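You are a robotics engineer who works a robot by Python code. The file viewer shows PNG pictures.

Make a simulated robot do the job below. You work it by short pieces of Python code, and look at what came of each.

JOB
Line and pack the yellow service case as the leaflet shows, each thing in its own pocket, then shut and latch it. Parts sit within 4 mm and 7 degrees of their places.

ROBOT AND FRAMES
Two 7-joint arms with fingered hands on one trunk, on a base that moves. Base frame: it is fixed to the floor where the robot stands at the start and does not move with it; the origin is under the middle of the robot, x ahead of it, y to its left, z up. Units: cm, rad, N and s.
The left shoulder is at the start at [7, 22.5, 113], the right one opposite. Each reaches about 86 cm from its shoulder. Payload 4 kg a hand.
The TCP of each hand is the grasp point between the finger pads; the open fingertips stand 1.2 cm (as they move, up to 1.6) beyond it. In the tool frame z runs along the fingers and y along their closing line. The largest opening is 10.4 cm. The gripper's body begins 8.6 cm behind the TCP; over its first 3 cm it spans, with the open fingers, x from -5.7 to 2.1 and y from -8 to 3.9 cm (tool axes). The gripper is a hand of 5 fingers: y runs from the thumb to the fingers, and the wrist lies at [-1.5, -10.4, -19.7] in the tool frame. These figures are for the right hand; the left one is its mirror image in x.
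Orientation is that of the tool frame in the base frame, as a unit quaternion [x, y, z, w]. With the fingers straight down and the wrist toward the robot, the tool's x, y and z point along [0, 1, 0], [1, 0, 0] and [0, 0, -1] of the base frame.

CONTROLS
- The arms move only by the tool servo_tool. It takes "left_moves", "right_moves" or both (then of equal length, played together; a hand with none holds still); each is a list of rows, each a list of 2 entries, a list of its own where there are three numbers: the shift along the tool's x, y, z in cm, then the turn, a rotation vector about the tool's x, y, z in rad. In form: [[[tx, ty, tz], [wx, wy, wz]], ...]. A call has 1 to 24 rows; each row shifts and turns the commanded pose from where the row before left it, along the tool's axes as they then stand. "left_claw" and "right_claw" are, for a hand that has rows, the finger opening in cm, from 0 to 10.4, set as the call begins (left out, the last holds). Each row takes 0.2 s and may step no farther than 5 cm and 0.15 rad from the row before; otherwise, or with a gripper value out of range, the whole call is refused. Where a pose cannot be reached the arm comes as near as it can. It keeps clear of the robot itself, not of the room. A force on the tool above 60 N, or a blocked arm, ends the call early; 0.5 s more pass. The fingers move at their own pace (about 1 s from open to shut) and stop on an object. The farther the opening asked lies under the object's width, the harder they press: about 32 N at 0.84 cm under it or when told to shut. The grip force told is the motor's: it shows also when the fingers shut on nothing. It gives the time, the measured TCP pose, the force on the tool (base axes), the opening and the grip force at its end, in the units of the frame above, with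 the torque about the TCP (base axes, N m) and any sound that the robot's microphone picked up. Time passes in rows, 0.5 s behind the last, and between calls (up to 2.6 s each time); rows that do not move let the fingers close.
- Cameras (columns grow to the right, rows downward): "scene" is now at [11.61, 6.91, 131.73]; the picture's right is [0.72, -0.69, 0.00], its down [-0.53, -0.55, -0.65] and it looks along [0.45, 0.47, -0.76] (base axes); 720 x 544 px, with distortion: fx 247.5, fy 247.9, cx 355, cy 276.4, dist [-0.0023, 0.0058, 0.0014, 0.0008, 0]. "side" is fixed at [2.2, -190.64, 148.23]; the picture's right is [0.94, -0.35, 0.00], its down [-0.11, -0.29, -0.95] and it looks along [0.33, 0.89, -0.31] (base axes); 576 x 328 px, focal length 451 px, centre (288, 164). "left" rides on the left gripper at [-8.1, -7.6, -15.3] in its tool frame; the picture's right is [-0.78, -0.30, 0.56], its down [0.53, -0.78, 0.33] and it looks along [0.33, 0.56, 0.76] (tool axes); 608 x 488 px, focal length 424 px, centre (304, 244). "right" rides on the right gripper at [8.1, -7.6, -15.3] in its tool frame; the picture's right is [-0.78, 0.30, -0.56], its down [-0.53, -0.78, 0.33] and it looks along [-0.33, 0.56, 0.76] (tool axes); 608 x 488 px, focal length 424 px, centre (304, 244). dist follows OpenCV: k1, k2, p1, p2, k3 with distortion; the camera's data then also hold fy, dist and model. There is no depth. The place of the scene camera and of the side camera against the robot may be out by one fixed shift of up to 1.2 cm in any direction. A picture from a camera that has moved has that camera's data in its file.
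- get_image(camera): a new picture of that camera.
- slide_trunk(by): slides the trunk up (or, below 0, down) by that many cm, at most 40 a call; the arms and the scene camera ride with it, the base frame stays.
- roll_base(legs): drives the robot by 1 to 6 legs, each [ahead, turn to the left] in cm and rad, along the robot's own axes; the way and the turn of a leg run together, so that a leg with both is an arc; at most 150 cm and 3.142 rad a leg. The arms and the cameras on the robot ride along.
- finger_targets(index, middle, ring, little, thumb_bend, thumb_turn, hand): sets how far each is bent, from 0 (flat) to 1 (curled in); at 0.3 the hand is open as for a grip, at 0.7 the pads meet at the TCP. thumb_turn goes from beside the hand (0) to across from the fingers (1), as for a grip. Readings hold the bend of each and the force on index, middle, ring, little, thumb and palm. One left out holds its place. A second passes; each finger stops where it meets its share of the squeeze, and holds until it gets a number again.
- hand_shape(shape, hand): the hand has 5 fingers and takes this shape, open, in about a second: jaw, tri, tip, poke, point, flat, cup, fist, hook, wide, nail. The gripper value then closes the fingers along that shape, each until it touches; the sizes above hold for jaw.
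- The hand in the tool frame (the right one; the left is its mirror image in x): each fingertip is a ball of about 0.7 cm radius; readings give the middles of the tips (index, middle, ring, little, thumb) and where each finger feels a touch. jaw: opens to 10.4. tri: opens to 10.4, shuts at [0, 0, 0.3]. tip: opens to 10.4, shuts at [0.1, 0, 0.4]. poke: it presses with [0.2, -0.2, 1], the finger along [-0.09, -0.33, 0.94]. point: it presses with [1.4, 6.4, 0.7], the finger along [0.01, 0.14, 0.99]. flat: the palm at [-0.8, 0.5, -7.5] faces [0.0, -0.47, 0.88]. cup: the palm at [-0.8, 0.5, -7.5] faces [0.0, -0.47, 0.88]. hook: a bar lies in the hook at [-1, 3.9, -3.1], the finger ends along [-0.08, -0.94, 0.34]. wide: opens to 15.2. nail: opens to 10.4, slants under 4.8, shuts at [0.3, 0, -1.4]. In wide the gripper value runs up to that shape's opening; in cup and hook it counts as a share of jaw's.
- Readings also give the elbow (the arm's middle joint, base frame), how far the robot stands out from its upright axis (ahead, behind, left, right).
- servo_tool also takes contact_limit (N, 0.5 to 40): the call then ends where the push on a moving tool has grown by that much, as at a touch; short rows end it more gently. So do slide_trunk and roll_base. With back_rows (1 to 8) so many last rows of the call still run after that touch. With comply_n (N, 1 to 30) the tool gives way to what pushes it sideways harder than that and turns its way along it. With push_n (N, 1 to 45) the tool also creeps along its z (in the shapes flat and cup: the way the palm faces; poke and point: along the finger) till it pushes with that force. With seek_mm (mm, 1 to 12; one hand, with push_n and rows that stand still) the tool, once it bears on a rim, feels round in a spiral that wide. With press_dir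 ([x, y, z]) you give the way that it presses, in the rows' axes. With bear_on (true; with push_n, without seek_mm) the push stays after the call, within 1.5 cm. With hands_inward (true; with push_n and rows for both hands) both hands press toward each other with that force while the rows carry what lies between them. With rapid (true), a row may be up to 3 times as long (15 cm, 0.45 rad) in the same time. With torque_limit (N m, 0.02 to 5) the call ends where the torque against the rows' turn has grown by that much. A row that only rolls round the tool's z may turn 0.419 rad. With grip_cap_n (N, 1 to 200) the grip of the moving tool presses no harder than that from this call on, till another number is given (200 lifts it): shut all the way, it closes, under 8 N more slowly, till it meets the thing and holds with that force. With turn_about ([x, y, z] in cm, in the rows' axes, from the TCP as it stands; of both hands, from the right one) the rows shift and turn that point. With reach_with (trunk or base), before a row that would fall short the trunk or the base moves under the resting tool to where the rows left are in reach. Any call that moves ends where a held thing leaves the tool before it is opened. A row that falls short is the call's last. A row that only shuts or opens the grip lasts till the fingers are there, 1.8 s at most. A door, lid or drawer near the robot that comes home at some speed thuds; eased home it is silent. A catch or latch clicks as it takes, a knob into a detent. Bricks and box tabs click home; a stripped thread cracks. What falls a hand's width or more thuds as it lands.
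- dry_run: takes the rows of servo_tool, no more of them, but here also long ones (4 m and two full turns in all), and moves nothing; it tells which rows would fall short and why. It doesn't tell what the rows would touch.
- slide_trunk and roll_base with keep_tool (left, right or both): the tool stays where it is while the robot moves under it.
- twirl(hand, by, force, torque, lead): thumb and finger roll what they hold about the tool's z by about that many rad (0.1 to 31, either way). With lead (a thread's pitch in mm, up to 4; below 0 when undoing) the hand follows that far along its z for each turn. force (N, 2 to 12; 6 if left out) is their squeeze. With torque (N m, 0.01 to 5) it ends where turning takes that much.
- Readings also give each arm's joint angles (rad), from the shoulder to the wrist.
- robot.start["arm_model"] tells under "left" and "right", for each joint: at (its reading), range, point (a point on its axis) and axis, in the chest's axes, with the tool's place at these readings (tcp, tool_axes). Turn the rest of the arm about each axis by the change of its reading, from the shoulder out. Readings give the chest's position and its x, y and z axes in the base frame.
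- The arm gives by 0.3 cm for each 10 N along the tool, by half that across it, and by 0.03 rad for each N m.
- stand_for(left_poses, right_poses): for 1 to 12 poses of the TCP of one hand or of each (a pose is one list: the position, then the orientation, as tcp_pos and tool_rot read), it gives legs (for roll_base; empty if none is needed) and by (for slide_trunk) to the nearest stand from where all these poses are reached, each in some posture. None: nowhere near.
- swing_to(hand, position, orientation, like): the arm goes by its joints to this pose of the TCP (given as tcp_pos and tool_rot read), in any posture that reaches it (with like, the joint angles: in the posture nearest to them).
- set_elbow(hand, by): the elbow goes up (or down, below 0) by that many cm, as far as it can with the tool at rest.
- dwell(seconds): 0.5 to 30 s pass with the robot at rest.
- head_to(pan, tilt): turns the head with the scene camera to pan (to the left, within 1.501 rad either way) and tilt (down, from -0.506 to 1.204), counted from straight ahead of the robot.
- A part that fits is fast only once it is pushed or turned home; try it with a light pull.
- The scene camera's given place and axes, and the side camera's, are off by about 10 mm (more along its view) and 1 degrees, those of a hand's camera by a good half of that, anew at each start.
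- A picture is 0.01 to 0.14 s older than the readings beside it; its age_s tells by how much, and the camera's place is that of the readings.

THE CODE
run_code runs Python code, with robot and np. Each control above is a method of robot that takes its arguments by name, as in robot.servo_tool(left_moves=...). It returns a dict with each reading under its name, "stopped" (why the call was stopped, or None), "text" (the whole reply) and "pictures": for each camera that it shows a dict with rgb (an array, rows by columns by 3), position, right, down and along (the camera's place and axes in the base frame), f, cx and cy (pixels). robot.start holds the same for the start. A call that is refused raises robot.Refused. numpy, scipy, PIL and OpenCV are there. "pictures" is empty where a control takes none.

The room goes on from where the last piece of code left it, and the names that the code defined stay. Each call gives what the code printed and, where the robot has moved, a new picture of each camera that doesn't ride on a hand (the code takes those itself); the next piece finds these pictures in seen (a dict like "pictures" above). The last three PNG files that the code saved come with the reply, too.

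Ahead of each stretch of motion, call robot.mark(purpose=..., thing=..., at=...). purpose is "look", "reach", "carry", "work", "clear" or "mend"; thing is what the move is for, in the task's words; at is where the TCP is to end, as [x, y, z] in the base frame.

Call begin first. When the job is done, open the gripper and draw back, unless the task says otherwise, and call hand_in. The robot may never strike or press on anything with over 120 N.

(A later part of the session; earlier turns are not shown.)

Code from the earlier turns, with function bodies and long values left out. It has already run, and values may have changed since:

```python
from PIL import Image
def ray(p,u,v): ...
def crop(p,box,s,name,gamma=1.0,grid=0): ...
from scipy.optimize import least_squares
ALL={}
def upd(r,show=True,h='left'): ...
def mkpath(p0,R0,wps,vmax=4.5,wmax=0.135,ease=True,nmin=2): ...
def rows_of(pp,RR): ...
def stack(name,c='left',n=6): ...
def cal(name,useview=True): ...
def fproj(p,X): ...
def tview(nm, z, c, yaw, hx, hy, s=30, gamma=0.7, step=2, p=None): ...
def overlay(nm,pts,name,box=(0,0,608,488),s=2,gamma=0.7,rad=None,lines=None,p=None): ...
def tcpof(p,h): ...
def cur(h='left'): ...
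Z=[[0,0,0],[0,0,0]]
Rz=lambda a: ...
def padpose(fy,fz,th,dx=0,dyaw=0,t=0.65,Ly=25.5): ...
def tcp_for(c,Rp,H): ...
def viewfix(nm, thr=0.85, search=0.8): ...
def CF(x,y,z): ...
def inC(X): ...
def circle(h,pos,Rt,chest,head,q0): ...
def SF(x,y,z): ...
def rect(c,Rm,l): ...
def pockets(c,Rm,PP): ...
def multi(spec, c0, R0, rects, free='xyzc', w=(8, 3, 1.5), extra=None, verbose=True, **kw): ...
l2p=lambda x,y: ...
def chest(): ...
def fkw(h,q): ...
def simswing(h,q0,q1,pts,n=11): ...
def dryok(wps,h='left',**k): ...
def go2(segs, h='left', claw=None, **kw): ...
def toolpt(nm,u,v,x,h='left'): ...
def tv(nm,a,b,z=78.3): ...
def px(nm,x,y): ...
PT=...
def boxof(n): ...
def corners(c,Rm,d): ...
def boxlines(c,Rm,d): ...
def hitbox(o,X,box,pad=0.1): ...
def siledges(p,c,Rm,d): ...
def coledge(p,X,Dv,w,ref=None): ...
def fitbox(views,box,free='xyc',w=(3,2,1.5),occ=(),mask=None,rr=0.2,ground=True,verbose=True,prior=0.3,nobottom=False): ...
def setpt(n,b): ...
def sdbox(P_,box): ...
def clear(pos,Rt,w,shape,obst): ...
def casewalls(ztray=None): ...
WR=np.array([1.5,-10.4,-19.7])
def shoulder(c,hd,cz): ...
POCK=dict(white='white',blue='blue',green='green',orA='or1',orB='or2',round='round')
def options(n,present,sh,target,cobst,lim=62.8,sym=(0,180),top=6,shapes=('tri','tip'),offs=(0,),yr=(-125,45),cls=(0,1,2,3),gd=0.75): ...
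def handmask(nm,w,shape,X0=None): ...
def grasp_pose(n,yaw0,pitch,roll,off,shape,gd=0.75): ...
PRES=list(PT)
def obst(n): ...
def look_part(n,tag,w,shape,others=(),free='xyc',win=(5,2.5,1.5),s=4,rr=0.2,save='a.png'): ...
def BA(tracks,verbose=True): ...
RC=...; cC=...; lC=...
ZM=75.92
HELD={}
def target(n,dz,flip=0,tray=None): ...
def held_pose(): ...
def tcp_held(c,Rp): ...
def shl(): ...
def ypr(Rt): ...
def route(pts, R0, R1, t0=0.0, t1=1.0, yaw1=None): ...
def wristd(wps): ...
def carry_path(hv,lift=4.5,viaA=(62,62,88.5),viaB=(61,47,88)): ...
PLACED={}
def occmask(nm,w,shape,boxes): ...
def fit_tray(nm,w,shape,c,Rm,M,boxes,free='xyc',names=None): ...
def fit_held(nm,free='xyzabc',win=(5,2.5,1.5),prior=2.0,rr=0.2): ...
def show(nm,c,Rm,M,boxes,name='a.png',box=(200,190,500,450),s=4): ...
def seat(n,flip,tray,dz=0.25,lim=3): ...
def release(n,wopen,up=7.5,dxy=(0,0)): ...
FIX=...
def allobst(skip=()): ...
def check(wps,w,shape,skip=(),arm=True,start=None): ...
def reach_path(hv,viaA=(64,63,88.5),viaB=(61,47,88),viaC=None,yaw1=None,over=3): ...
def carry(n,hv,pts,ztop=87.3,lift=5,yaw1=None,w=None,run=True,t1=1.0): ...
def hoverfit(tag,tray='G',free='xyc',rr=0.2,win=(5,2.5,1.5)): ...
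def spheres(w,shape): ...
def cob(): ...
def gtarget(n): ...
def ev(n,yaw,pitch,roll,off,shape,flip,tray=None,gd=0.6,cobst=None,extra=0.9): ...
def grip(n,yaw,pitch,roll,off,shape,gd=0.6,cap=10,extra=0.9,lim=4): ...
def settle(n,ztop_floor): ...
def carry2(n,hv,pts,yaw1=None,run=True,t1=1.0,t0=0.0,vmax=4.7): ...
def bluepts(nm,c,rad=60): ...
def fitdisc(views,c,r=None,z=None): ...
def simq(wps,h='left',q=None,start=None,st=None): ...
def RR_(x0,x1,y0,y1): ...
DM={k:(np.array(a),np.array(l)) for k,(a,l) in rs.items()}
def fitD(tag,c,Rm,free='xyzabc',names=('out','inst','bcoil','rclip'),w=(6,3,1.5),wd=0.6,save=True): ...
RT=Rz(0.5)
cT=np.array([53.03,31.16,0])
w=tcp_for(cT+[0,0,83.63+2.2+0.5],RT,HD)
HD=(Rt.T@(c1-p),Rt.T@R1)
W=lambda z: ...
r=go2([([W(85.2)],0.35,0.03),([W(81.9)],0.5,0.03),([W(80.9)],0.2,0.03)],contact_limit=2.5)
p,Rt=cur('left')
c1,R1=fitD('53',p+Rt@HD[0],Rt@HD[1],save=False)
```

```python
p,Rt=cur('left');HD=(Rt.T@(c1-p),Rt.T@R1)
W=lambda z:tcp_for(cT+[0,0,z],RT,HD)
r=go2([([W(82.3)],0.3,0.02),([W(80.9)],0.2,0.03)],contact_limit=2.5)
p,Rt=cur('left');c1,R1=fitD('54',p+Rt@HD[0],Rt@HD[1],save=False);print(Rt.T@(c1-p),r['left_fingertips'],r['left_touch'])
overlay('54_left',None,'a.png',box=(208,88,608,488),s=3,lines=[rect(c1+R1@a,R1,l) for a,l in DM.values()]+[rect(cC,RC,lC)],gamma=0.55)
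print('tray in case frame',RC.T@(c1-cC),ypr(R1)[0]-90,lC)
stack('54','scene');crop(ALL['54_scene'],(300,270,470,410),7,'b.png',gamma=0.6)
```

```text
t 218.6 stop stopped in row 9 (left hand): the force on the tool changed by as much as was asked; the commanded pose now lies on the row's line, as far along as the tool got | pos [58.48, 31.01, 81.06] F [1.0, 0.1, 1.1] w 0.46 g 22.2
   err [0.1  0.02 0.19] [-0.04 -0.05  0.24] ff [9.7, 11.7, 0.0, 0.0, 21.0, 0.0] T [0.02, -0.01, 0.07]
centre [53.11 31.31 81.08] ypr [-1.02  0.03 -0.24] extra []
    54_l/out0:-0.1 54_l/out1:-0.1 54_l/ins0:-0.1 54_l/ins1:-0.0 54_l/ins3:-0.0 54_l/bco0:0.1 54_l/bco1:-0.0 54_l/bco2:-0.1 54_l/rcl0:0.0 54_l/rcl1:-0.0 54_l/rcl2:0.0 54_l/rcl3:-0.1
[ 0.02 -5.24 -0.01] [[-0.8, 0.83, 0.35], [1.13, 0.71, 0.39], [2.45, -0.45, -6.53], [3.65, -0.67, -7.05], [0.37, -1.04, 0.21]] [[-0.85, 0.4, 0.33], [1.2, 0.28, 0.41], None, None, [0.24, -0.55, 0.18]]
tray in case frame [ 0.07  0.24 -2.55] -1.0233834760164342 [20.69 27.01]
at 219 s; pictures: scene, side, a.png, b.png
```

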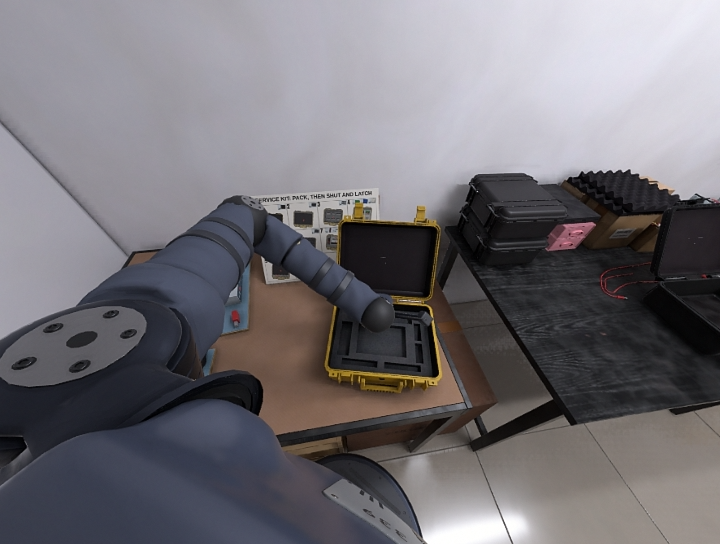

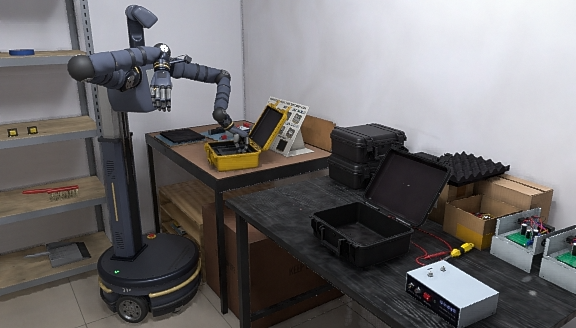

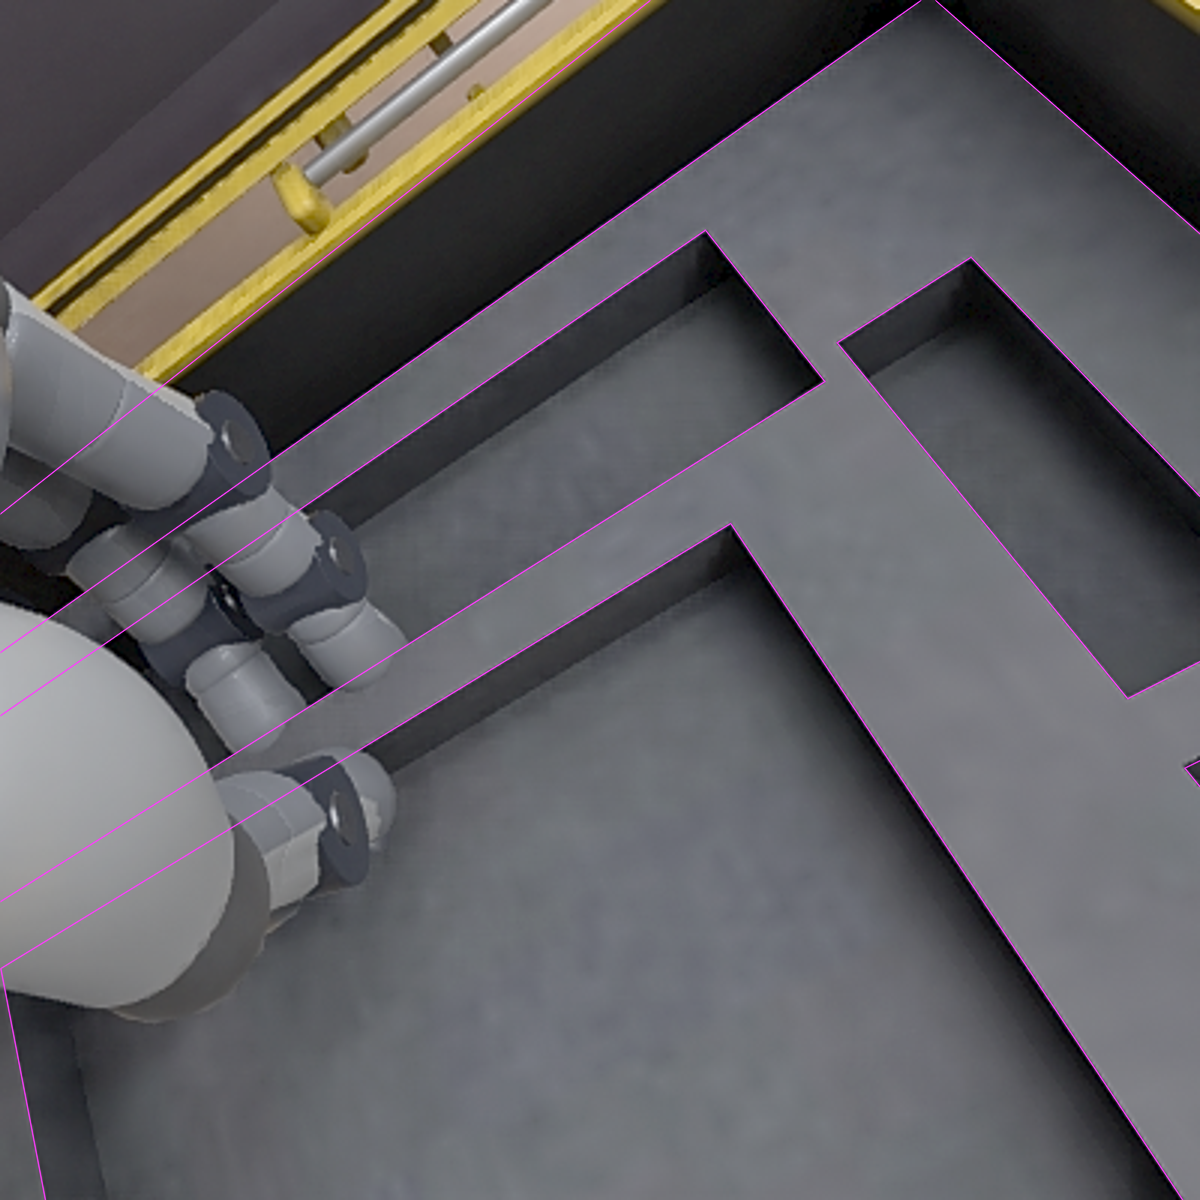

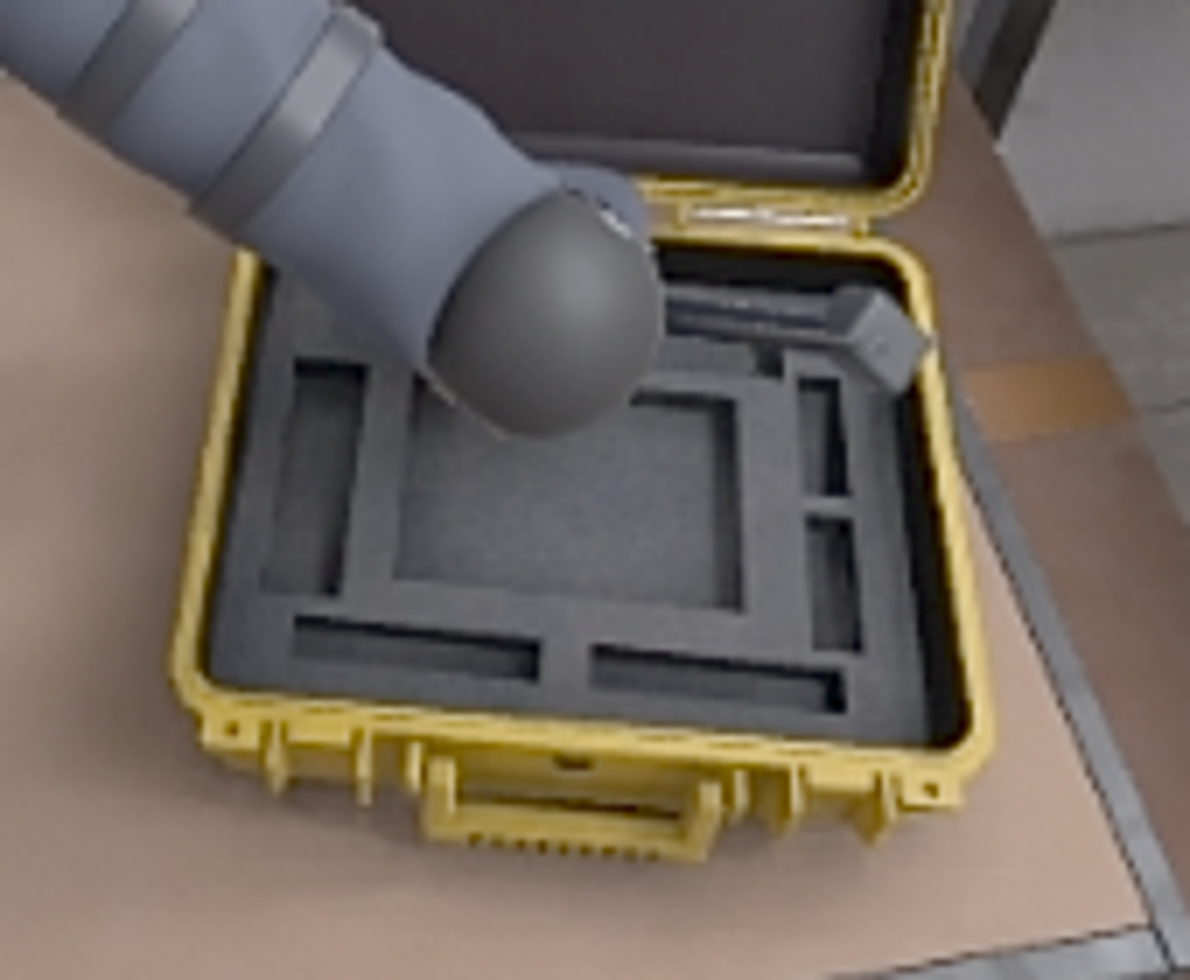

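```python
p,Rt=cur('left');HD=(Rt.T@(c1-p),Rt.T@R1)
w=tcp_for(np.array([53.04,31.08,81.14]),Rz(0.6),HD)
r=go2([([w],0.15,0.012)],contact_limit=4)
p,Rt=cur('left');c1,R1=fitD('55',p+Rt@HD[0],Rt@HD[1],save=False)
print('tray in case frame',RC.T@(c1-cC),ypr(R1)[0]-90)
```

```text
t 219.6 stop None | pos [58.43, 30.76, 81.16] F [1.2, 0.9, 0.7] w 0.28 g 22.4
   err [ 0.11 -0.04  0.04] [ 0.17  0.04 -0.14] ff [8.8, 14.0, 0.0, 0.0, 21.0, 0.0] T [0.03, -0.02, 0.06]
centre [53.14 31.05 81.14] ypr [-0.58  0.08 -0.25] extra []
    55_l/out0:-0.1 55_l/out1:-0.1 55_l/ins0:-0.0 55_l/ins1:0.0 55_l/ins3:-0.0 55_l/bco0:0.1 55_l/bco1:-0.0 55_l/bco2:-0.1 55_l/rcl0:0.0 55_l/rcl1:-0.0 55_l/rcl2:0.1 55_l/rcl3:-0.1
tray in case frame [ 0.1  -0.02 -2.49] -0.578345499030334
at 220 s; pictures: scene, side
```

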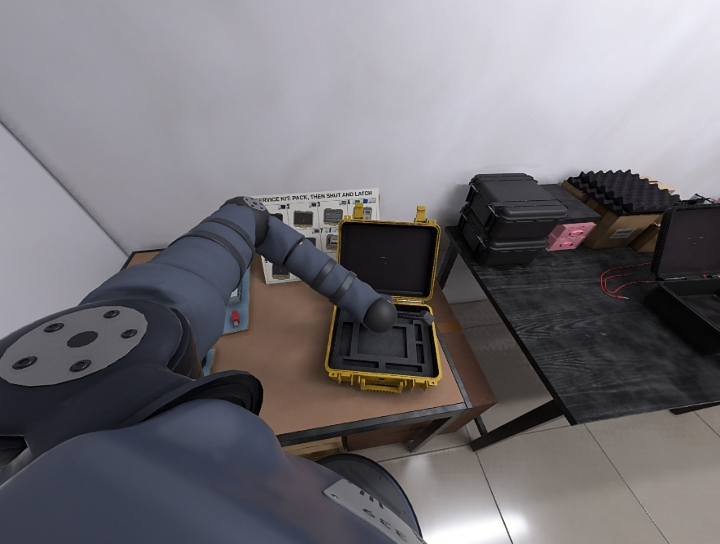

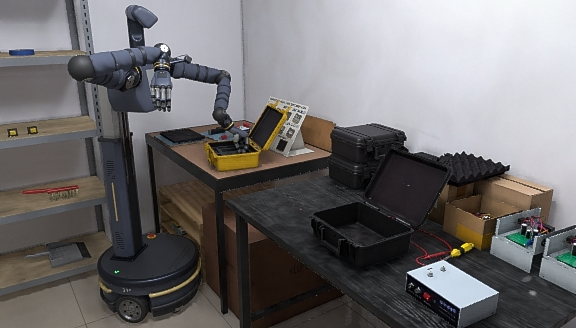

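```python
p,Rt=cur('left');tg=p+[-1.5,0,6.5]
robot.mark(purpose="clear",thing="dark tray",at=tg.tolist())
rows=[Z,Z]+rows_of(*mkpath(p,Rt,[(p+[0,0,1.5],Rt)],vmax=0.8,ease=False))+rows_of(*mkpath(p+[0,0,1.5],Rt,[(tg,Rt)],vmax=2.7,ease=False))
r=upd(robot.servo_tool(left_moves=rows,left_claw=1.5));HELD.clear()
cD,RD=fitD('56',c1,R1,wd=1.5,save=False)
print('tray in case frame',RC.T@(cD-cC),ypr(RD)[0]-90)
stack('56','scene')
Image.fromarray(np.hstack([tview('56_left',81.1,cD,0,12,15,s=22,gamma=0.5,step=1),tview('56_scene',81.1,cD,0,12,15,s=22,gamma=0.5,step=1)])).save('a.png')
```

```text
t 221.9 stop None | pos [56.81, 30.98, 87.65] F [0.2, -0.4, 0.9] w 1.65 g 0.0
centre [53.05 31.06 81.16] ypr [-0.31 -0.   -0.05] extra []
    56_l/out0:-0.2 56_l/out1:-0.1 56_l/out3:-0.1 56_l/ins0:0.0 56_l/ins1:0.0 56_l/ins2:-0.8 56_l/ins3:0.0 56_l/bco0:0.1 56_l/bco1:-0.0 56_l/bco2:-0.1 56_l/rcl0:0.1 56_l/rcl1:0.0 56_l/rcl2:0.1 56_l/rcl3:-0.0
tray in case frame [ 0.01 -0.01 -2.47] -0.313412299537319
at 222 s; pictures: scene, side, a.png
```

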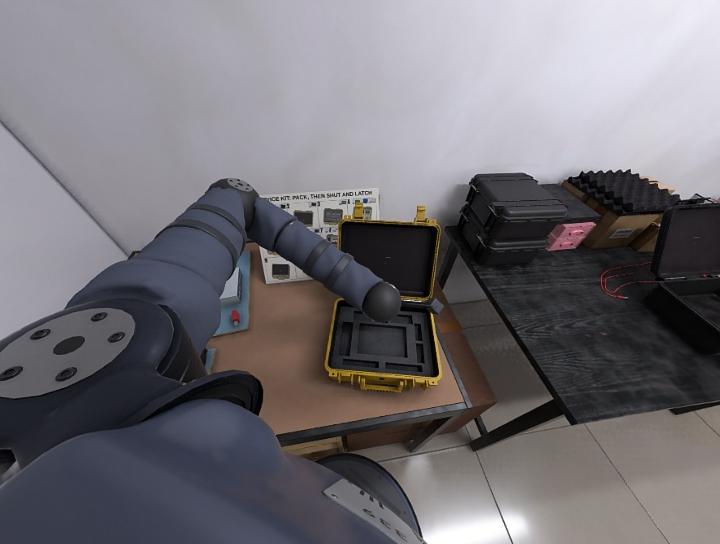

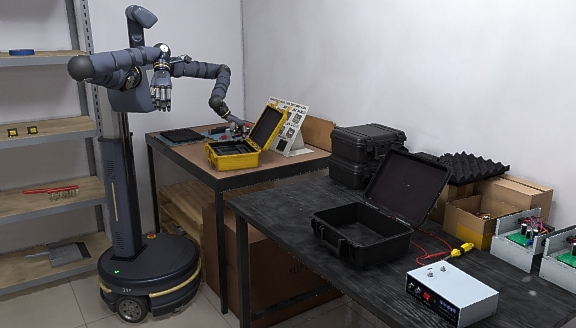

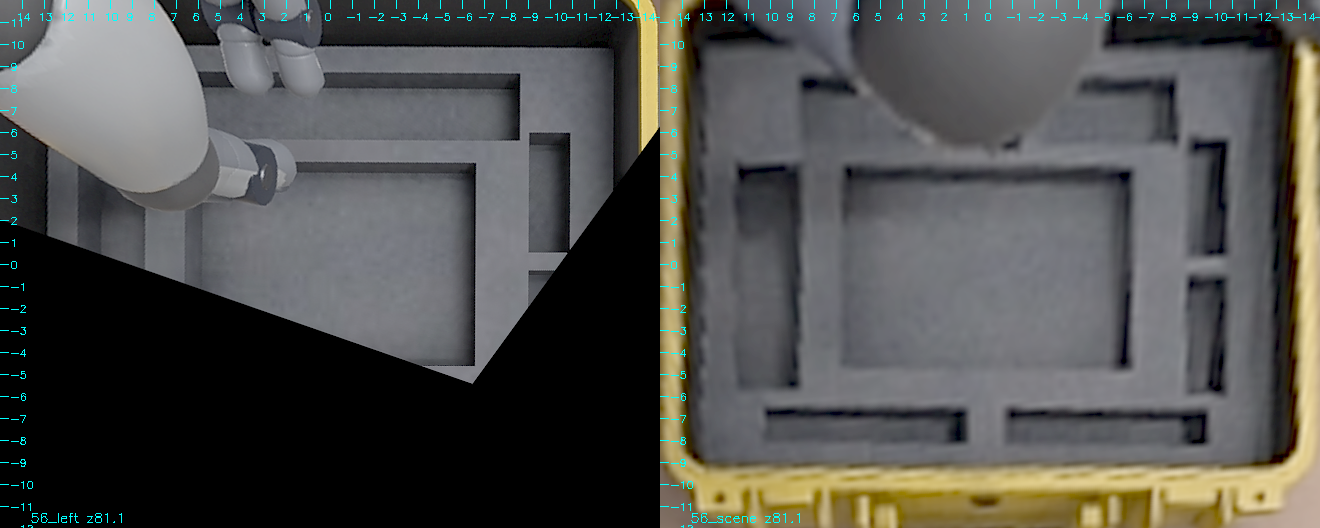

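```python
DM['rcoil']=(np.array([-0.45,9.88,0]),np.array([10.15,3.05]))
DM['rprobe']=(np.array([-7.25,5.4,0]),np.array([1.6,9.1]));DM['bprobe']=(np.array([-7.25,-5.5,0]),np.array([1.6,9.1]))
DM['bclip']=(np.array([-3.0,-9.93,0]),np.array([5.45,1.87]))
ex=[(['rcoil'],0),(['rcoil'],'L'),(['rprobe','bprobe'],0),(['rprobe','bprobe'],'L'),(['rprobe'],1),(['bprobe'],1),(['rprobe','bprobe'],'W'),(['bclip'],0)]
for nm,c_,R_ in[('52_scene',np.array([53.03,31.18,86.26]),Rz(0.22)),('53_scene',np.array([52.86,31.61,82.37]),Rz(0.29)),('54_scene',np.array([53.11,31.31,81.08]),Rz(-1)),('56_scene',cD,RD)]:
    sp={nm:{'inst':[1,2,3],'rclip':[0,1,2,3],'bclip':[0,1,2,3],'rcoil':[0,1,2,3],'rprobe':[0,1,2,3],'bprobe':[0,1,2,3]}}
    c2,R2,_=multi(sp,c_,R_,DM,free='xyzc',w=(1.5,1.5,1.5),n=6,minstr=1.0,verbose=False)
    c2,R2,rs=multi(sp,c2,R2,DM,free='xyzc',w=(1.5,1.5),n=6,minstr=1.0,extra=ex,verbose=False)
    print(nm,c2,[(k,rs[k][0][:2].round(2).tolist(),rs[k][1].round(2).tolist()) for k in['rcoil','rprobe','bprobe','bclip']])
ims=[]
for nm in['41_left','46_left','33_left','37_left','30_left','22_left']:
    overlay(nm,None,'t.png',box=(0,0,608,488),s=1,lines=sum([boxlines(*boxof(k)) for k in PRES if (boxof(k)[0]-cal(nm)['position'])@cal(nm)['along']>6],[]),gamma=0.6);ims.append(np.array(Image.open('t.png').convert('RGB')))
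Image.fromarray(np.vstack([np.hstack(ims[:3]),np.hstack(ims[3:])])).save('a.png');print({k:np.round(PT[k],2).tolist() for k in PRES})
```

```text
52_scene [52.57 31.57 86.65] [('rcoil', [-0.44, 9.88], [10.21, 3.05]), ('rprobe', [-7.1, 5.44], [1.63, 9.17]), ('bprobe', [-7.1, -5.5], [1.63, 9.17]), ('bclip', [-2.96, -9.93], [5.45, 1.87])]
53_scene [52.57 31.77 82.58] [('rcoil', [-0.4, 9.88], [10.21, 3.05]), ('rprobe', [-7.06, 5.39], [1.64, 9.14]), ('bprobe', [-7.06, -5.54], [1.64, 9.14]), ('bclip', [-2.92, -9.93], [5.45, 1.87])]
54_scene [52.72 31.51 81.59] [('rcoil', [-0.45, 9.88], [10.25, 3.05]), ('rprobe', [-7.09, 5.42], [1.63, 9.14]), ('bprobe', [-7.09, -5.47], [1.63, 9.14]), ('bclip', [-2.9, -9.93], [5.45, 1.87])]
56_scene [52.6  31.27 81.54] [('rcoil', [-0.44, 9.88], [10.23, 3.05]), ('rprobe', [-7.08, 5.38], [1.63, 9.21]), ('bprobe', [-7.08, -5.46], [1.63, 9.21]), ('bclip', [-2.88, -9.93], [5.45, 1.87])]
{'rcoil': [80.59, 99.72, 101.24, 10.0, 2.9, 2.98], 'bcoil': [60.66, 93.47, 19.66, 16.2, 2.9, 2.98], 'inst': [69.62, 83.9, 19.59, 12.84, 8.99, 4.51], 'rprobe': [72.92, 98.98, 56.78, 7.24, 1.18, 2.51], 'bprobe': [62.67, 101.11, -160.91, 6.87, 1.28, 2.54], 'bclip': [67.68, 90.54, 12.86, 3.35, 1.67, 2.54], 'rclip': [59.0, 76.59, -154.05, 2.84, 1.52, 2.93]}
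at 222 s; pictures: t.png, a.png
```

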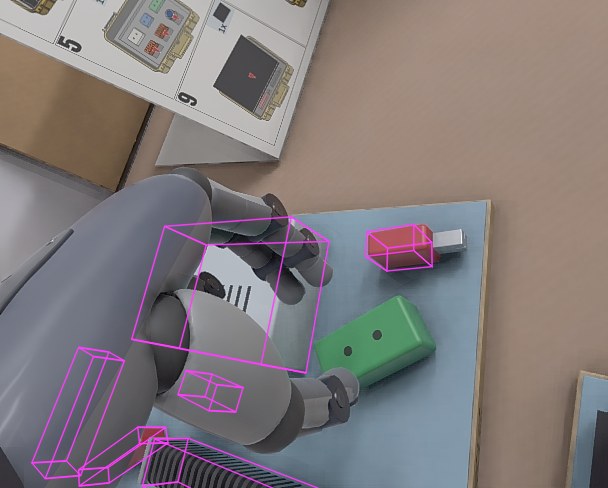

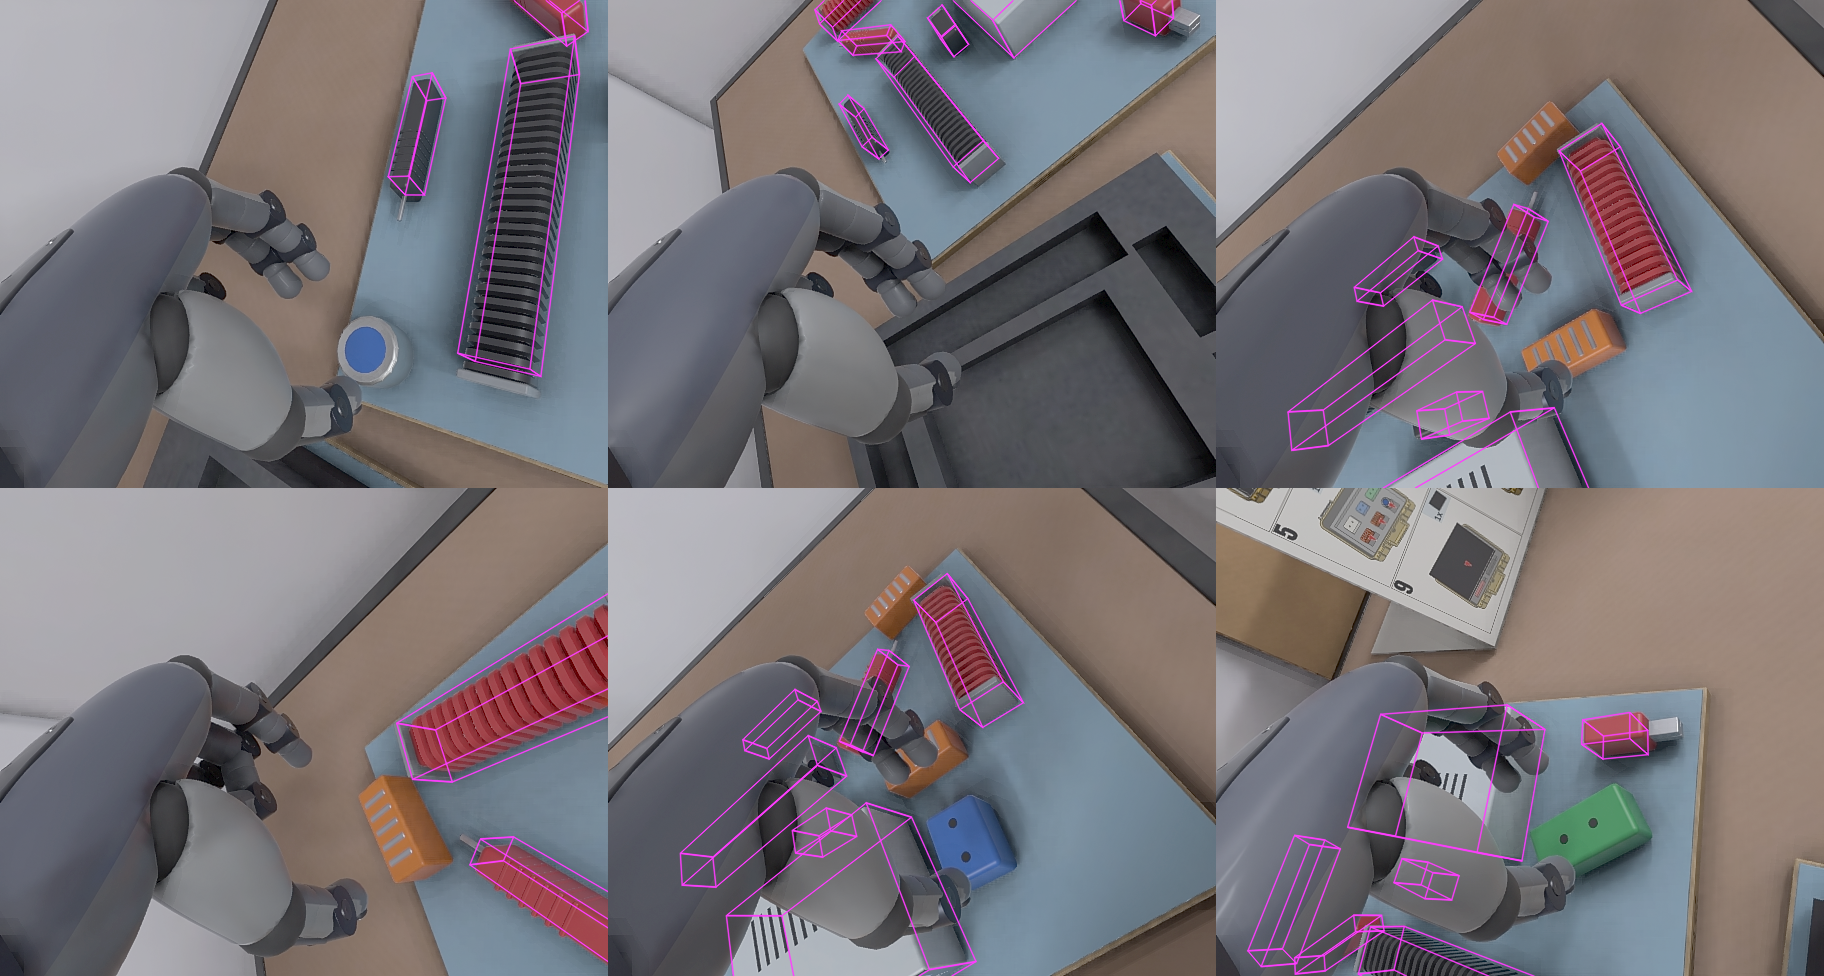

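```python
DM['rcoil']=(np.array([-0.43,9.88,0]),np.array([10.22,3.05]))
DM['rprobe']=(np.array([-7.08,5.43,0]),np.array([1.63,9.17]));DM['bprobe']=(np.array([-7.08,-5.47,0]),np.array([1.63,9.17]))
DM['bclip']=(np.array([-2.95,-9.93,0]),np.array([5.45,1.87]))
def toolpt(nm,u,v,x):
    cm=cal(nm);p_,R_=tcpof(ALL[nm],'left');o,d=ray(cm,u,v);o=R_.T@(o-p_);d=R_.T@d
    return o+d*(x-o[0])/d[0]
for nm,w,pts in[('47_left',2.06,[(315.3,254,-1.65),(282.3,218.3,-1.75),(333,378.3,-0.9)]),('41_left',4.52,[(306.5,236,-1.65),(272.5,203,-1.75),(341,406,-0.9)]),('53_left',0.5,[(319,274,-1.6),(285,233,-1.7),(322,360,-0.7)])]:
    print(nm,w,[toolpt(nm,*a).round(2).tolist() for a in pts])
PT['bcoil'][3:]=[16.73,2.63,2.9];PT['bcoil'][0]-=0.35;PT['bcoil'][1]-=0.13
PT['rcoil'][3:]=[9.8,2.63,2.9]
def ov(nm,k,half=70,s=4,pts=None):
    b=boxof(k);K=fproj(cal(nm),corners(*b));x0,y0=np.maximum(K.min(0)-15,0).astype(int);x1,y1=np.minimum(K.max(0)+15,[608,488]).astype(int)
    overlay(nm,pts,'t.png',box=(x0,y0,x1,y1),s=s,lines=boxlines(*b),gamma=0.6);return np.array(Image.open('t.png').convert('RGB'))
def hcat(ims):
    H=max(i.shape[0] for i in ims);return np.hstack([np.pad(i,((0,H-i.shape[0]),(0,4),(0,0))) for i in ims])
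Image.fromarray(hcat([ov('41_left','bcoil',s=3),ov('46_left','bcoil',s=5)])).save('a.png')
Image.fromarray(hcat([ov('33_left','rcoil',s=3),ov('30_left','rcoil',s=3),ov('37_left','rcoil',s=3)])).save('b.png')
```

```text
47_left 2.06 [[-1.65, 2.68, -0.99], [-1.75, 3.65, -3.14], [-0.9, -2.86, -1.82]]
41_left 4.52 [[-1.65, 3.63, -1.19], [-1.75, 4.31, -3.53], [-0.9, -3.88, -1.93]]
53_left 0.5 [[-1.6, 1.53, -1.27], [-1.7, 2.83, -3.25], [-0.7, -2.05, -1.8]]
at 222 s; pictures: a.png, t.png, b.png
```

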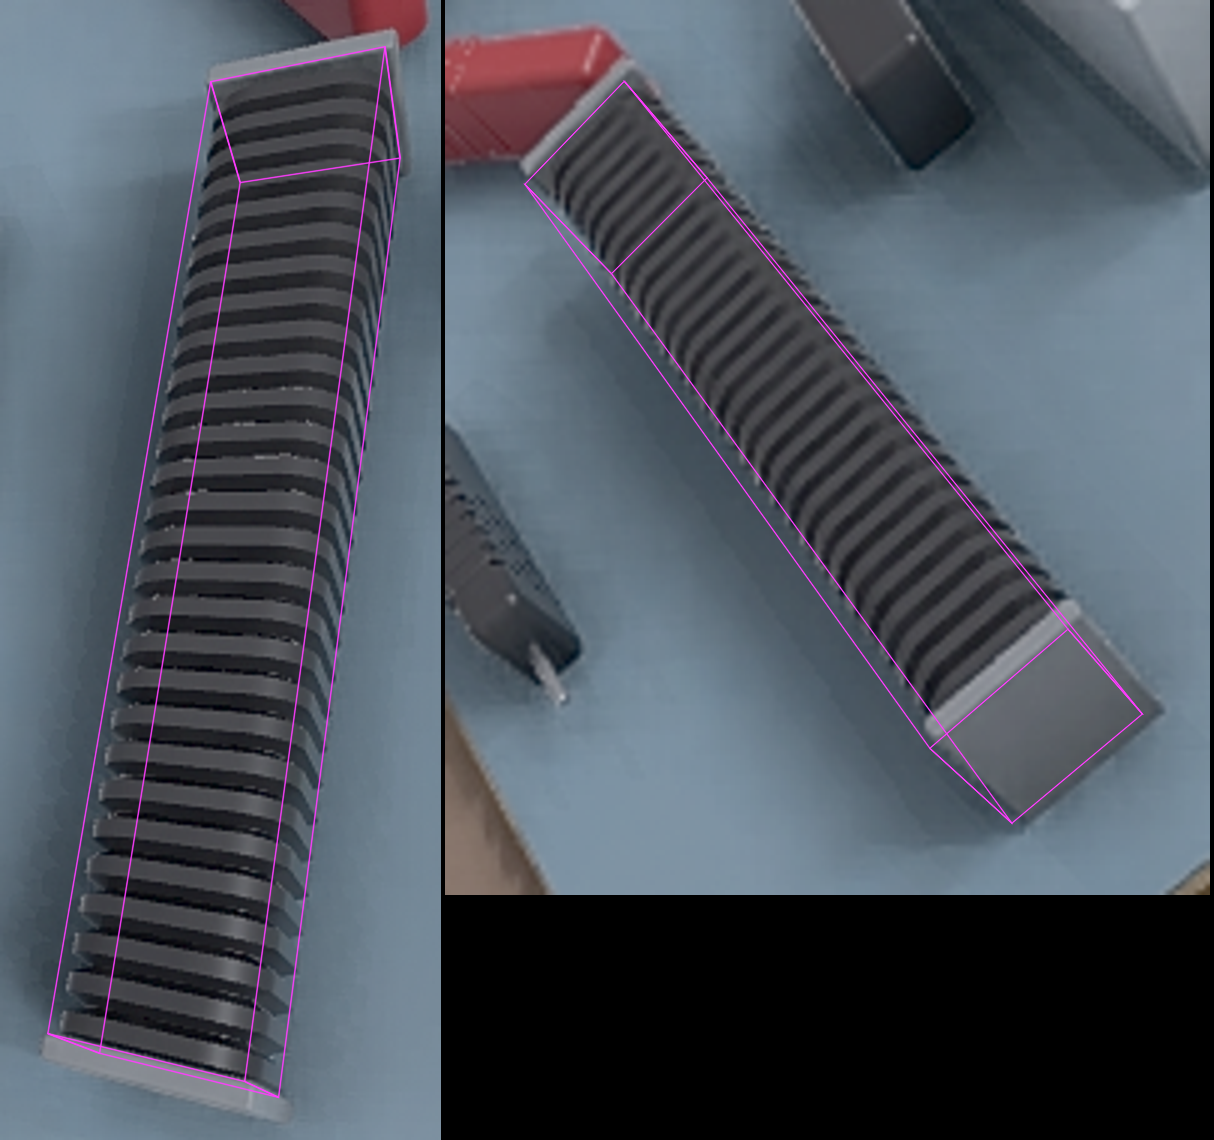

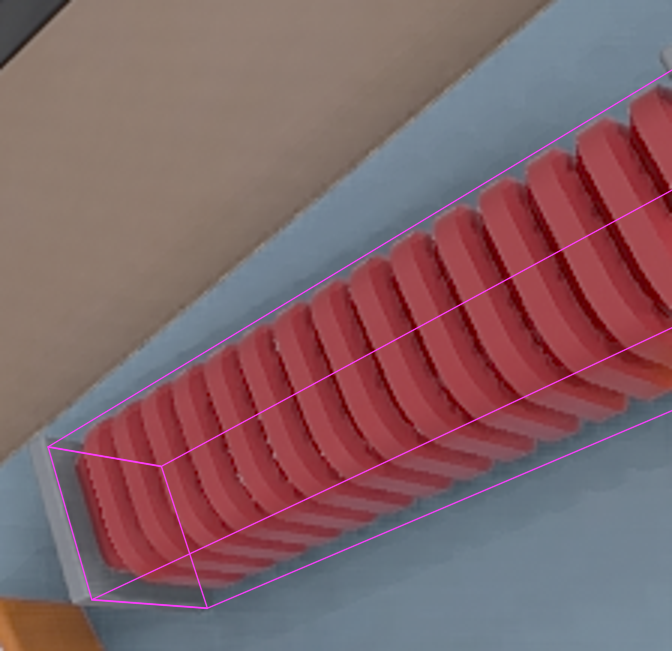

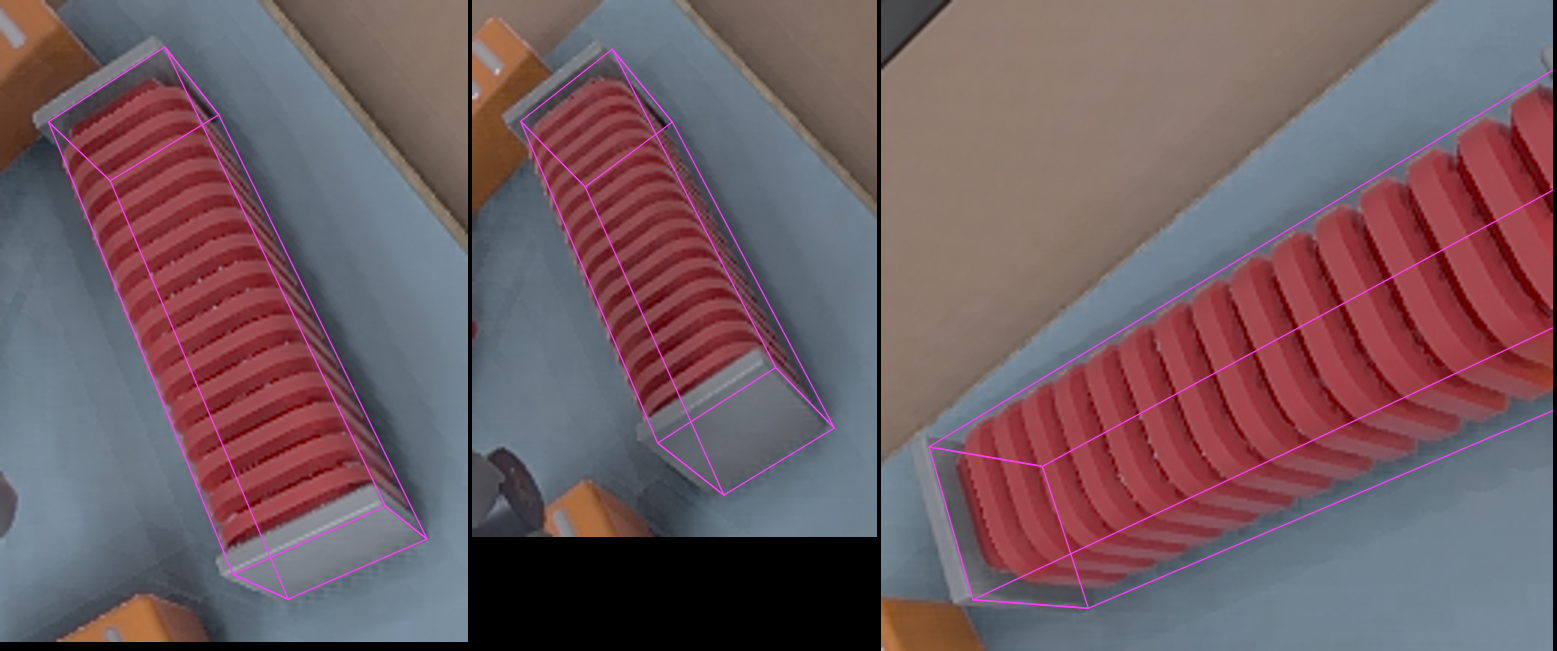

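```python
def org(nm,k):
    K=fproj(cal(nm),corners(*boxof(k)));return np.maximum(K.min(0)-15,0).astype(int)
def fitcorners(k,obs,free_dims=True,shift=0.1):
    views=sorted({o[0] for o in obs});x0=np.array(PT[k],float)
    def f(x):
        o=[]
        for nm,s,u,v in obs:
            dv=x[6+3*views.index(nm):9+3*views.index(nm)]
            P=np.array([x[0],x[1],ZM])+Rz(x[2])@np.array([s[0]*x[3]/2,s[1]*x[4]/2,s[2]*x[5]])+dv
            o.append(fproj(cal(nm),P)[0]-[u,v])
        return np.r_[np.concatenate(o),x[6:]/shift*0.7,(x[3:6]-x0[3:6])*(0.01 if free_dims else 100)]
    s=least_squares(f,np.r_[x0,np.zeros(3*len(views))],loss='soft_l1');print(k,s.x[:6],'shifts',s.x[6:],'res',np.abs(s.fun[:2*len(obs)]).max());return s.x[:6]
def O(nm,k,s,xo,L): o=org(nm,k);return [(nm,sg,o[0]+(u-xo+0.5)/s-0.5,o[1]+(v+0.5)/s-0.5) for sg,u,v in L]
ob=O('41_left','bcoil',3,0,[((1,1,1),209,67),((1,-1,1),397,30),((-1,1,1),41,1055),((-1,-1,1),250,1115),((-1,-1,0),294,1120)])+O('46_left','bcoil',5,445,[((1,1,1),521,160),((1,-1,1),630,58),((-1,1,1),925,728),((-1,-1,1),1078,607),((-1,-1,0),1165,710),((-1,1,0),1020,825)])
orr=O('33_left','rcoil',3,0,[((1,1,1),32,118),((1,-1,1),155,36),((-1,1,1),220,570),((-1,-1,1),375,493),((-1,-1,0),428,540),((-1,1,0),278,598)])+O('30_left','rcoil',3,472,[((1,1,1),505,117),((1,-1,1),600,42),((-1,1,1),640,433),((-1,-1,1),762,358),((-1,-1,0),835,428),((-1,1,0),720,495)])+O('37_left','rcoil',3,881,[((1,-1,1),915,437),((1,1,1),960,603),((1,1,0),1090,605)])
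xb=fitcorners('bcoil',ob);xr=fitcorners('rcoil',orr)
```

```text
bcoil [60.12 93.03 19.6  16.72  2.72  3.49] shifts [-0.07  0.    0.11  0.07 -0.   -0.03] res 2.104305675933631
rcoil [ 80.56  99.69 101.49   9.69   2.72   3.33] shifts [-0.05 -0.01 -0.01 -0.01  0.    0.05  0.07  0.01 -0.01] res 1.6357701439959556
at 222 s; pictures: none, as the robot has not moved
```

```python
PT['bcoil']=[60.12,93.03,19.6,16.72,2.66,3.42];PT['rcoil']=[80.56,99.69,101.5,9.75,2.66,3.36]
def spheres(w,shape):
    yt=w/2+0.7;S_=[]
    def chain(pts):
        for (a,ra),(b,rb) in zip(pts[:-1],pts[1:]):
            for t in(0,.25,.5,.75): S_.append((*(np.array(a)*(1-t)+np.array(b)*t),ra*(1-t)+rb*t))
        S_.append((*pts[-1][0],pts[-1][1]))
    pip=min(5.2,2.75+0.38*w);k=np.interp(w,[0,4.5,10],[0.9,0.7,0.0])
    fs=[(-0.88,-0.95,0),(0.92,0.9,1)] if shape=='tri' else [(-0.1,-0.7,0)]
    for x,xk,m in fs: chain([((x,yt,.38),.7),(((2*x+xk)/3,yt+k+0.55*m,-1.1+0.4*m),.76),((xk,max(pip,yt-1)+0.8*m,-3.3),.92),((xk,2.8,-7.5),1.1)])
    for x in([2.5] if shape=='tri' else [0.95,2.5]): chain([((x,-0.4,-6.0),.7),((x,-0.3,-3.7),.8),((x+0.1,1.9,-3.2),.95),((x+0.2,2.8,-7.3),1.1)])
    chain([((3.66,-0.7,-6.8),.7),((3.9,-0.4,-5.1),.8),((4.4,1.4,-4.8),.95),((4.7,2.2,-8.3),1.1)])
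    chain([((0,-yt-0.05,.3),.78),((0,-yt-np.interp(w,[0,4.5,10],[1.1,0.92,0.2]),-1.85),.92),((0,-4.7,-5.5),1.5),((0.5,-5.5,-9),2.2)])
    return np.array(S_)
for k in['rcoil','bcoil','inst','rprobe','bprobe','rclip','bclip']: POCK[k]=k
PLOW=dict(PLACED);PLACED.clear()
DEP=1.25
def trayD(c=None,Rm=None): return (cD if c is None else c,RD if Rm is None else Rm,DM,DEP)
def cob():
    o=casewalls();o.update(PLACED);o['tray']=(cD-[0,0,1],RD,np.array([19.7,25.6,2.]));o['lid']=FIX['lid'];return o
def allobst(skip=()):
    o=dict(FIX);o.update(casewalls());o['tray']=(cD-[0,0,1],RD,np.array([19.7,25.6,2.]));o.update({k:boxof(k) for k in PRES});o.update({'p_'+k:b for k,b in PLACED.items()})
    return {k:v for k,v in o.items() if k not in skip}
SH0=shl().copy();SH0[2]=106.3
def ev(n,yaw,pitch,roll,off,shape,flip,gd=0.6,extra=0.9,dz=0.2,rel=0.5,zs=(106.3,124)):
    g,Rt,wd=grasp_pose(n,yaw,pitch,roll,off,shape,gd)
    c,Rm,d=boxof(n);h=(Rt.T@(c-g),Rt.T@Rm)
    a,l=DM[POCK[n]];Rp=RD@Rz(flip);ct=cD+RD@(a+PO.get(n,0))+[0,0,-DEP+d[2]/2+dz]
    p2,R2=tcp_for(ct,Rp,h)
    O=obst(n);O['mat']=(np.array([70,90,75.]),np.eye(3),np.array([80,80,2.]));O['leaflet']=FIX['leaflet']
    D=lambda p,R_:[float(np.round(np.linalg.norm(p+R_@WR-np.r_[SH0[:2],z]),1)) for z in zs]
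    c1=clear(g,Rt,wd+extra,shape,O);c2=clear(p2,R2,wd+rel,shape,cob());c3=clear(p2,R2,wd+rel,shape,{k:v for k,v in cob().items() if k!='tray'})
    print(n,yaw,pitch,roll,off,shape,'| pick',D(g,Rt),round(c1[0],2),c1[1],'| place',ypr(R2).round(),D(p2,R2),D(p2+[0,0,5],R2),round(c2[0],2),c2[1],round(c3[0],2),c3[1])
    return (g,Rt),(p2,R2)
PO={}
for pitch,roll,off in[(0,0,0),(0,10,0),(0,15,0),(0,15,-1),(5,10,0),(-5,20,0),(-5,25,-0.5),(-8,25,-1)]:
    ev('rcoil',11,pitch,roll,off,'tri',0,gd=1.0,dz=0.3,rel=0)
for yaw,pitch,roll,fl in[(110,0,0,-90),(110,10,0,-90),(110,15,0,-90),(110,0,-10,-90),(-70,0,0,90),(-70,10,0,90)]: ev('bcoil',yaw,pitch,roll,0,'tri',fl,gd=1.0,dz=0.2,rel=0.3)
```

```text
rcoil 11 0 0 0 tri | pick [64.5, 69.0] 1.56 mat | place [-90.   0.   0.] [30.2, 36.8] [30.0, 34.2] 0.06 wL 0.06 wL
rcoil 11 0 10 0 tri | pick [62.7, 67.3] 1.25 mat | place [-90.   0.  10.] [26.8, 34.2] [26.5, 31.3] -0.05 wL -0.05 wL
rcoil 11 0 15 0 tri | pick [61.9, 66.7] 1.1 mat | place [-90.   0.  15.] [25.1, 33.1] [24.8, 30.0] -0.1 wL -0.1 wL
rcoil 11 0 15 -1 tri | pick [61.4, 66.2] 1.1 mat | place [-90.   0.  15.] [24.1, 32.3] [23.8, 29.2] -0.12 wL -0.12 wL
rcoil 11 5 10 0 tri | pick [61.4, 66.4] 1.02 mat | place [-90.   5.  10.] [26.8, 34.8] [26.4, 31.8] -0.33 wL -0.33 wL
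rcoil 11 -5 20 0 tri | pick [62.6, 67.3] 0.58 mat | place [-90.  -5.  20.] [23.7, 31.9] [23.4, 28.7] -0.25 tray 0.02 wL
rcoil 11 -5 25 -0.5 tri | pick [61.7, 66.6] 0.44 mat | place [-90.  -5.  25.] [21.7, 30.8] [21.2, 27.4] -0.4 tray -0.02 wL
rcoil 11 -8 25 -1 tri | pick [62.4, 67.1] 0.21 mat | place [-90.  -8.  25.] [21.4, 30.4] [21.0, 27.0] -0.59 tray 0.07 wL
bcoil 110 0 0 0 tri | pick [48.0, 53.8] 1.62 mat | place [-0.  0. -0.] [33.6, 39.7] [33.5, 37.2] -0.86 wB -0.86 wB
bcoil 110 10 0 0 tri | pick [47.6, 54.2] 0.86 mat | place [-0. 10. -0.] [31.6, 39.1] [31.0, 36.2] -0.67 wB -0.67 wB
bcoil 110 15 0 0 tri | pick [47.6, 54.7] 0.49 mat | place [-0. 15. -0.] [30.8, 39.1] [30.0, 36.1] -0.55 wB -0.55 wB
bcoil 110 0 -10 0 tri | pick [44.9, 51.3] 1.3 mat | place [ -0.   0. -10.] [31.6, 38.3] [31.3, 35.7] -1.14 wB -1.14 wB
bcoil -70 0 0 0 tri | pick [60.0, 64.8] 1.62 mat | place [-0.  0. -0.] [33.6, 39.7] [33.5, 37.2] -0.86 wB -0.86 wB
bcoil -70 10 0 0 tri | pick [62.4, 67.6] 0.86 mat | place [-0. 10. -0.] [31.6, 39.1] [31.0, 36.2] -0.67 wB -0.67 wB
at 222 s; pictures: none, as the robot has not moved
```

```python
for shape in['tri','tip']:
  for pitch in(10,18,25):
    for dz in(0.4,0.7):
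        print(dz,end=' ');ev('bcoil',110,pitch,0,0,shape,-90,gd=0.8,dz=dz,rel=0)
for pitch,roll,off in[(0,12,0),(-3,15,-0.5),(-5,18,-0.5)]:
    for dz in(0.4,0.6): print(dz,end=' ');ev('rcoil',11,pitch,roll,off,'tri',0,gd=0.7,dz=dz,rel=0)
```

```text
0.4 bcoil 110 10 0 0 tri | pick [47.5, 54.1] 1.06 mat | place [-0. 10. -0.] [31.5, 38.8] [31.0, 36.0] -0.4 wB -0.4 wB
0.7 bcoil 110 10 0 0 tri | pick [47.5, 54.1] 1.06 mat | place [-0. 10. -0.] [31.4, 38.7] [31.0, 35.9] -0.18 wB -0.18 wB
0.4 bcoil 110 18 0 0 tri | pick [47.6, 55.0] 0.45 inst | place [-0. 18. -0.] [30.4, 39.0] [29.5, 35.9] -0.16 tray -0.16 wB
0.7 bcoil 110 18 0 0 tri | pick [47.6, 55.0] 0.45 inst | place [-0. 18. -0.] [30.3, 38.8] [29.4, 35.8] 0.01 wB 0.01 wB
0.4 bcoil 110 25 0 0 tri | pick [48.0, 56.0] -0.64 inst | place [-0. 25. -0.] [30.0, 39.7] [28.6, 36.4] -0.61 tray 0.08 wB
0.7 bcoil 110 25 0 0 tri | pick [48.0, 56.0] -0.64 inst | place [-0. 25. -0.] [29.9, 39.5] [28.6, 36.2] -0.31 tray 0.2 wB
0.4 bcoil 110 10 0 0 tip | pick [47.5, 54.1] 1.06 mat | place [-0. 10. -0.] [31.5, 38.8] [31.0, 36.0] 0.09 wB 0.09 wB
0.7 bcoil 110 10 0 0 tip | pick [47.5, 54.1] 1.06 mat | place [-0. 10. -0.] [31.4, 38.7] [31.0, 35.9] 0.18 wB 0.18 wB
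0.4 bcoil 110 18 0 0 tip | pick [47.6, 55.0] 0.45 inst | place [-0. 18. -0.] [30.4, 39.0] [29.5, 35.9] -0.16 tray 0.28 wB
0.7 bcoil 110 18 0 0 tip | pick [47.6, 55.0] 0.45 inst | place [-0. 18. -0.] [30.3, 38.8] [29.4, 35.8] 0.14 tray 0.35 wB
0.4 bcoil 110 25 0 0 tip | pick [48.0, 56.0] -0.64 inst | place [-0. 25. -0.] [30.0, 39.7] [28.6, 36.4] -0.61 tray 0.47 wB
0.7 bcoil 110 25 0 0 tip | pick [48.0, 56.0] -0.64 inst | place [-0. 25. -0.] [29.9, 39.5] [28.6, 36.2] -0.31 tray 0.49 wB
0.4 rcoil 11 0 12 0 tri | pick [62.3, 66.9] 1.49 mat | place [-90.   0.  12.] [26.0, 33.4] [25.8, 30.5] 0.14 wL 0.14 wL
0.6 rcoil 11 0 12 0 tri | pick [62.3, 66.9] 1.49 mat | place [-90.   0.  12.] [26.0, 33.3] [25.8, 30.4] 0.21 wL 0.21 wL
0.4 rcoil 11 -3 15 -0.5 tri | pick [62.5, 67.0] 1.17 mat | place [-90.  -3.  15.] [24.6, 32.3] [24.5, 29.2] 0.19 wL 0.19 wL
0.6 rcoil 11 -3 15 -0.5 tri | pick [62.5, 67.0] 1.17 mat | place [-90.  -3.  15.] [24.6, 32.1] [24.5, 29.1] 0.25 wL 0.25 wL
0.4 rcoil 11 -5 18 -0.5 tri | pick [62.6, 67.2] 0.94 mat | place [-90.  -5.  18.] [23.8, 31.6] [23.6, 28.5] 0.21 tray 0.22 wL
0.6 rcoil 11 -5 18 -0.5 tri | pick [62.6, 67.2] 0.94 mat | place [-90.  -5.  18.] [23.7, 31.5] [23.6, 28.4] 0.27 wL 0.27 wL
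at 222 s; pictures: none, as the robot has not moved
```

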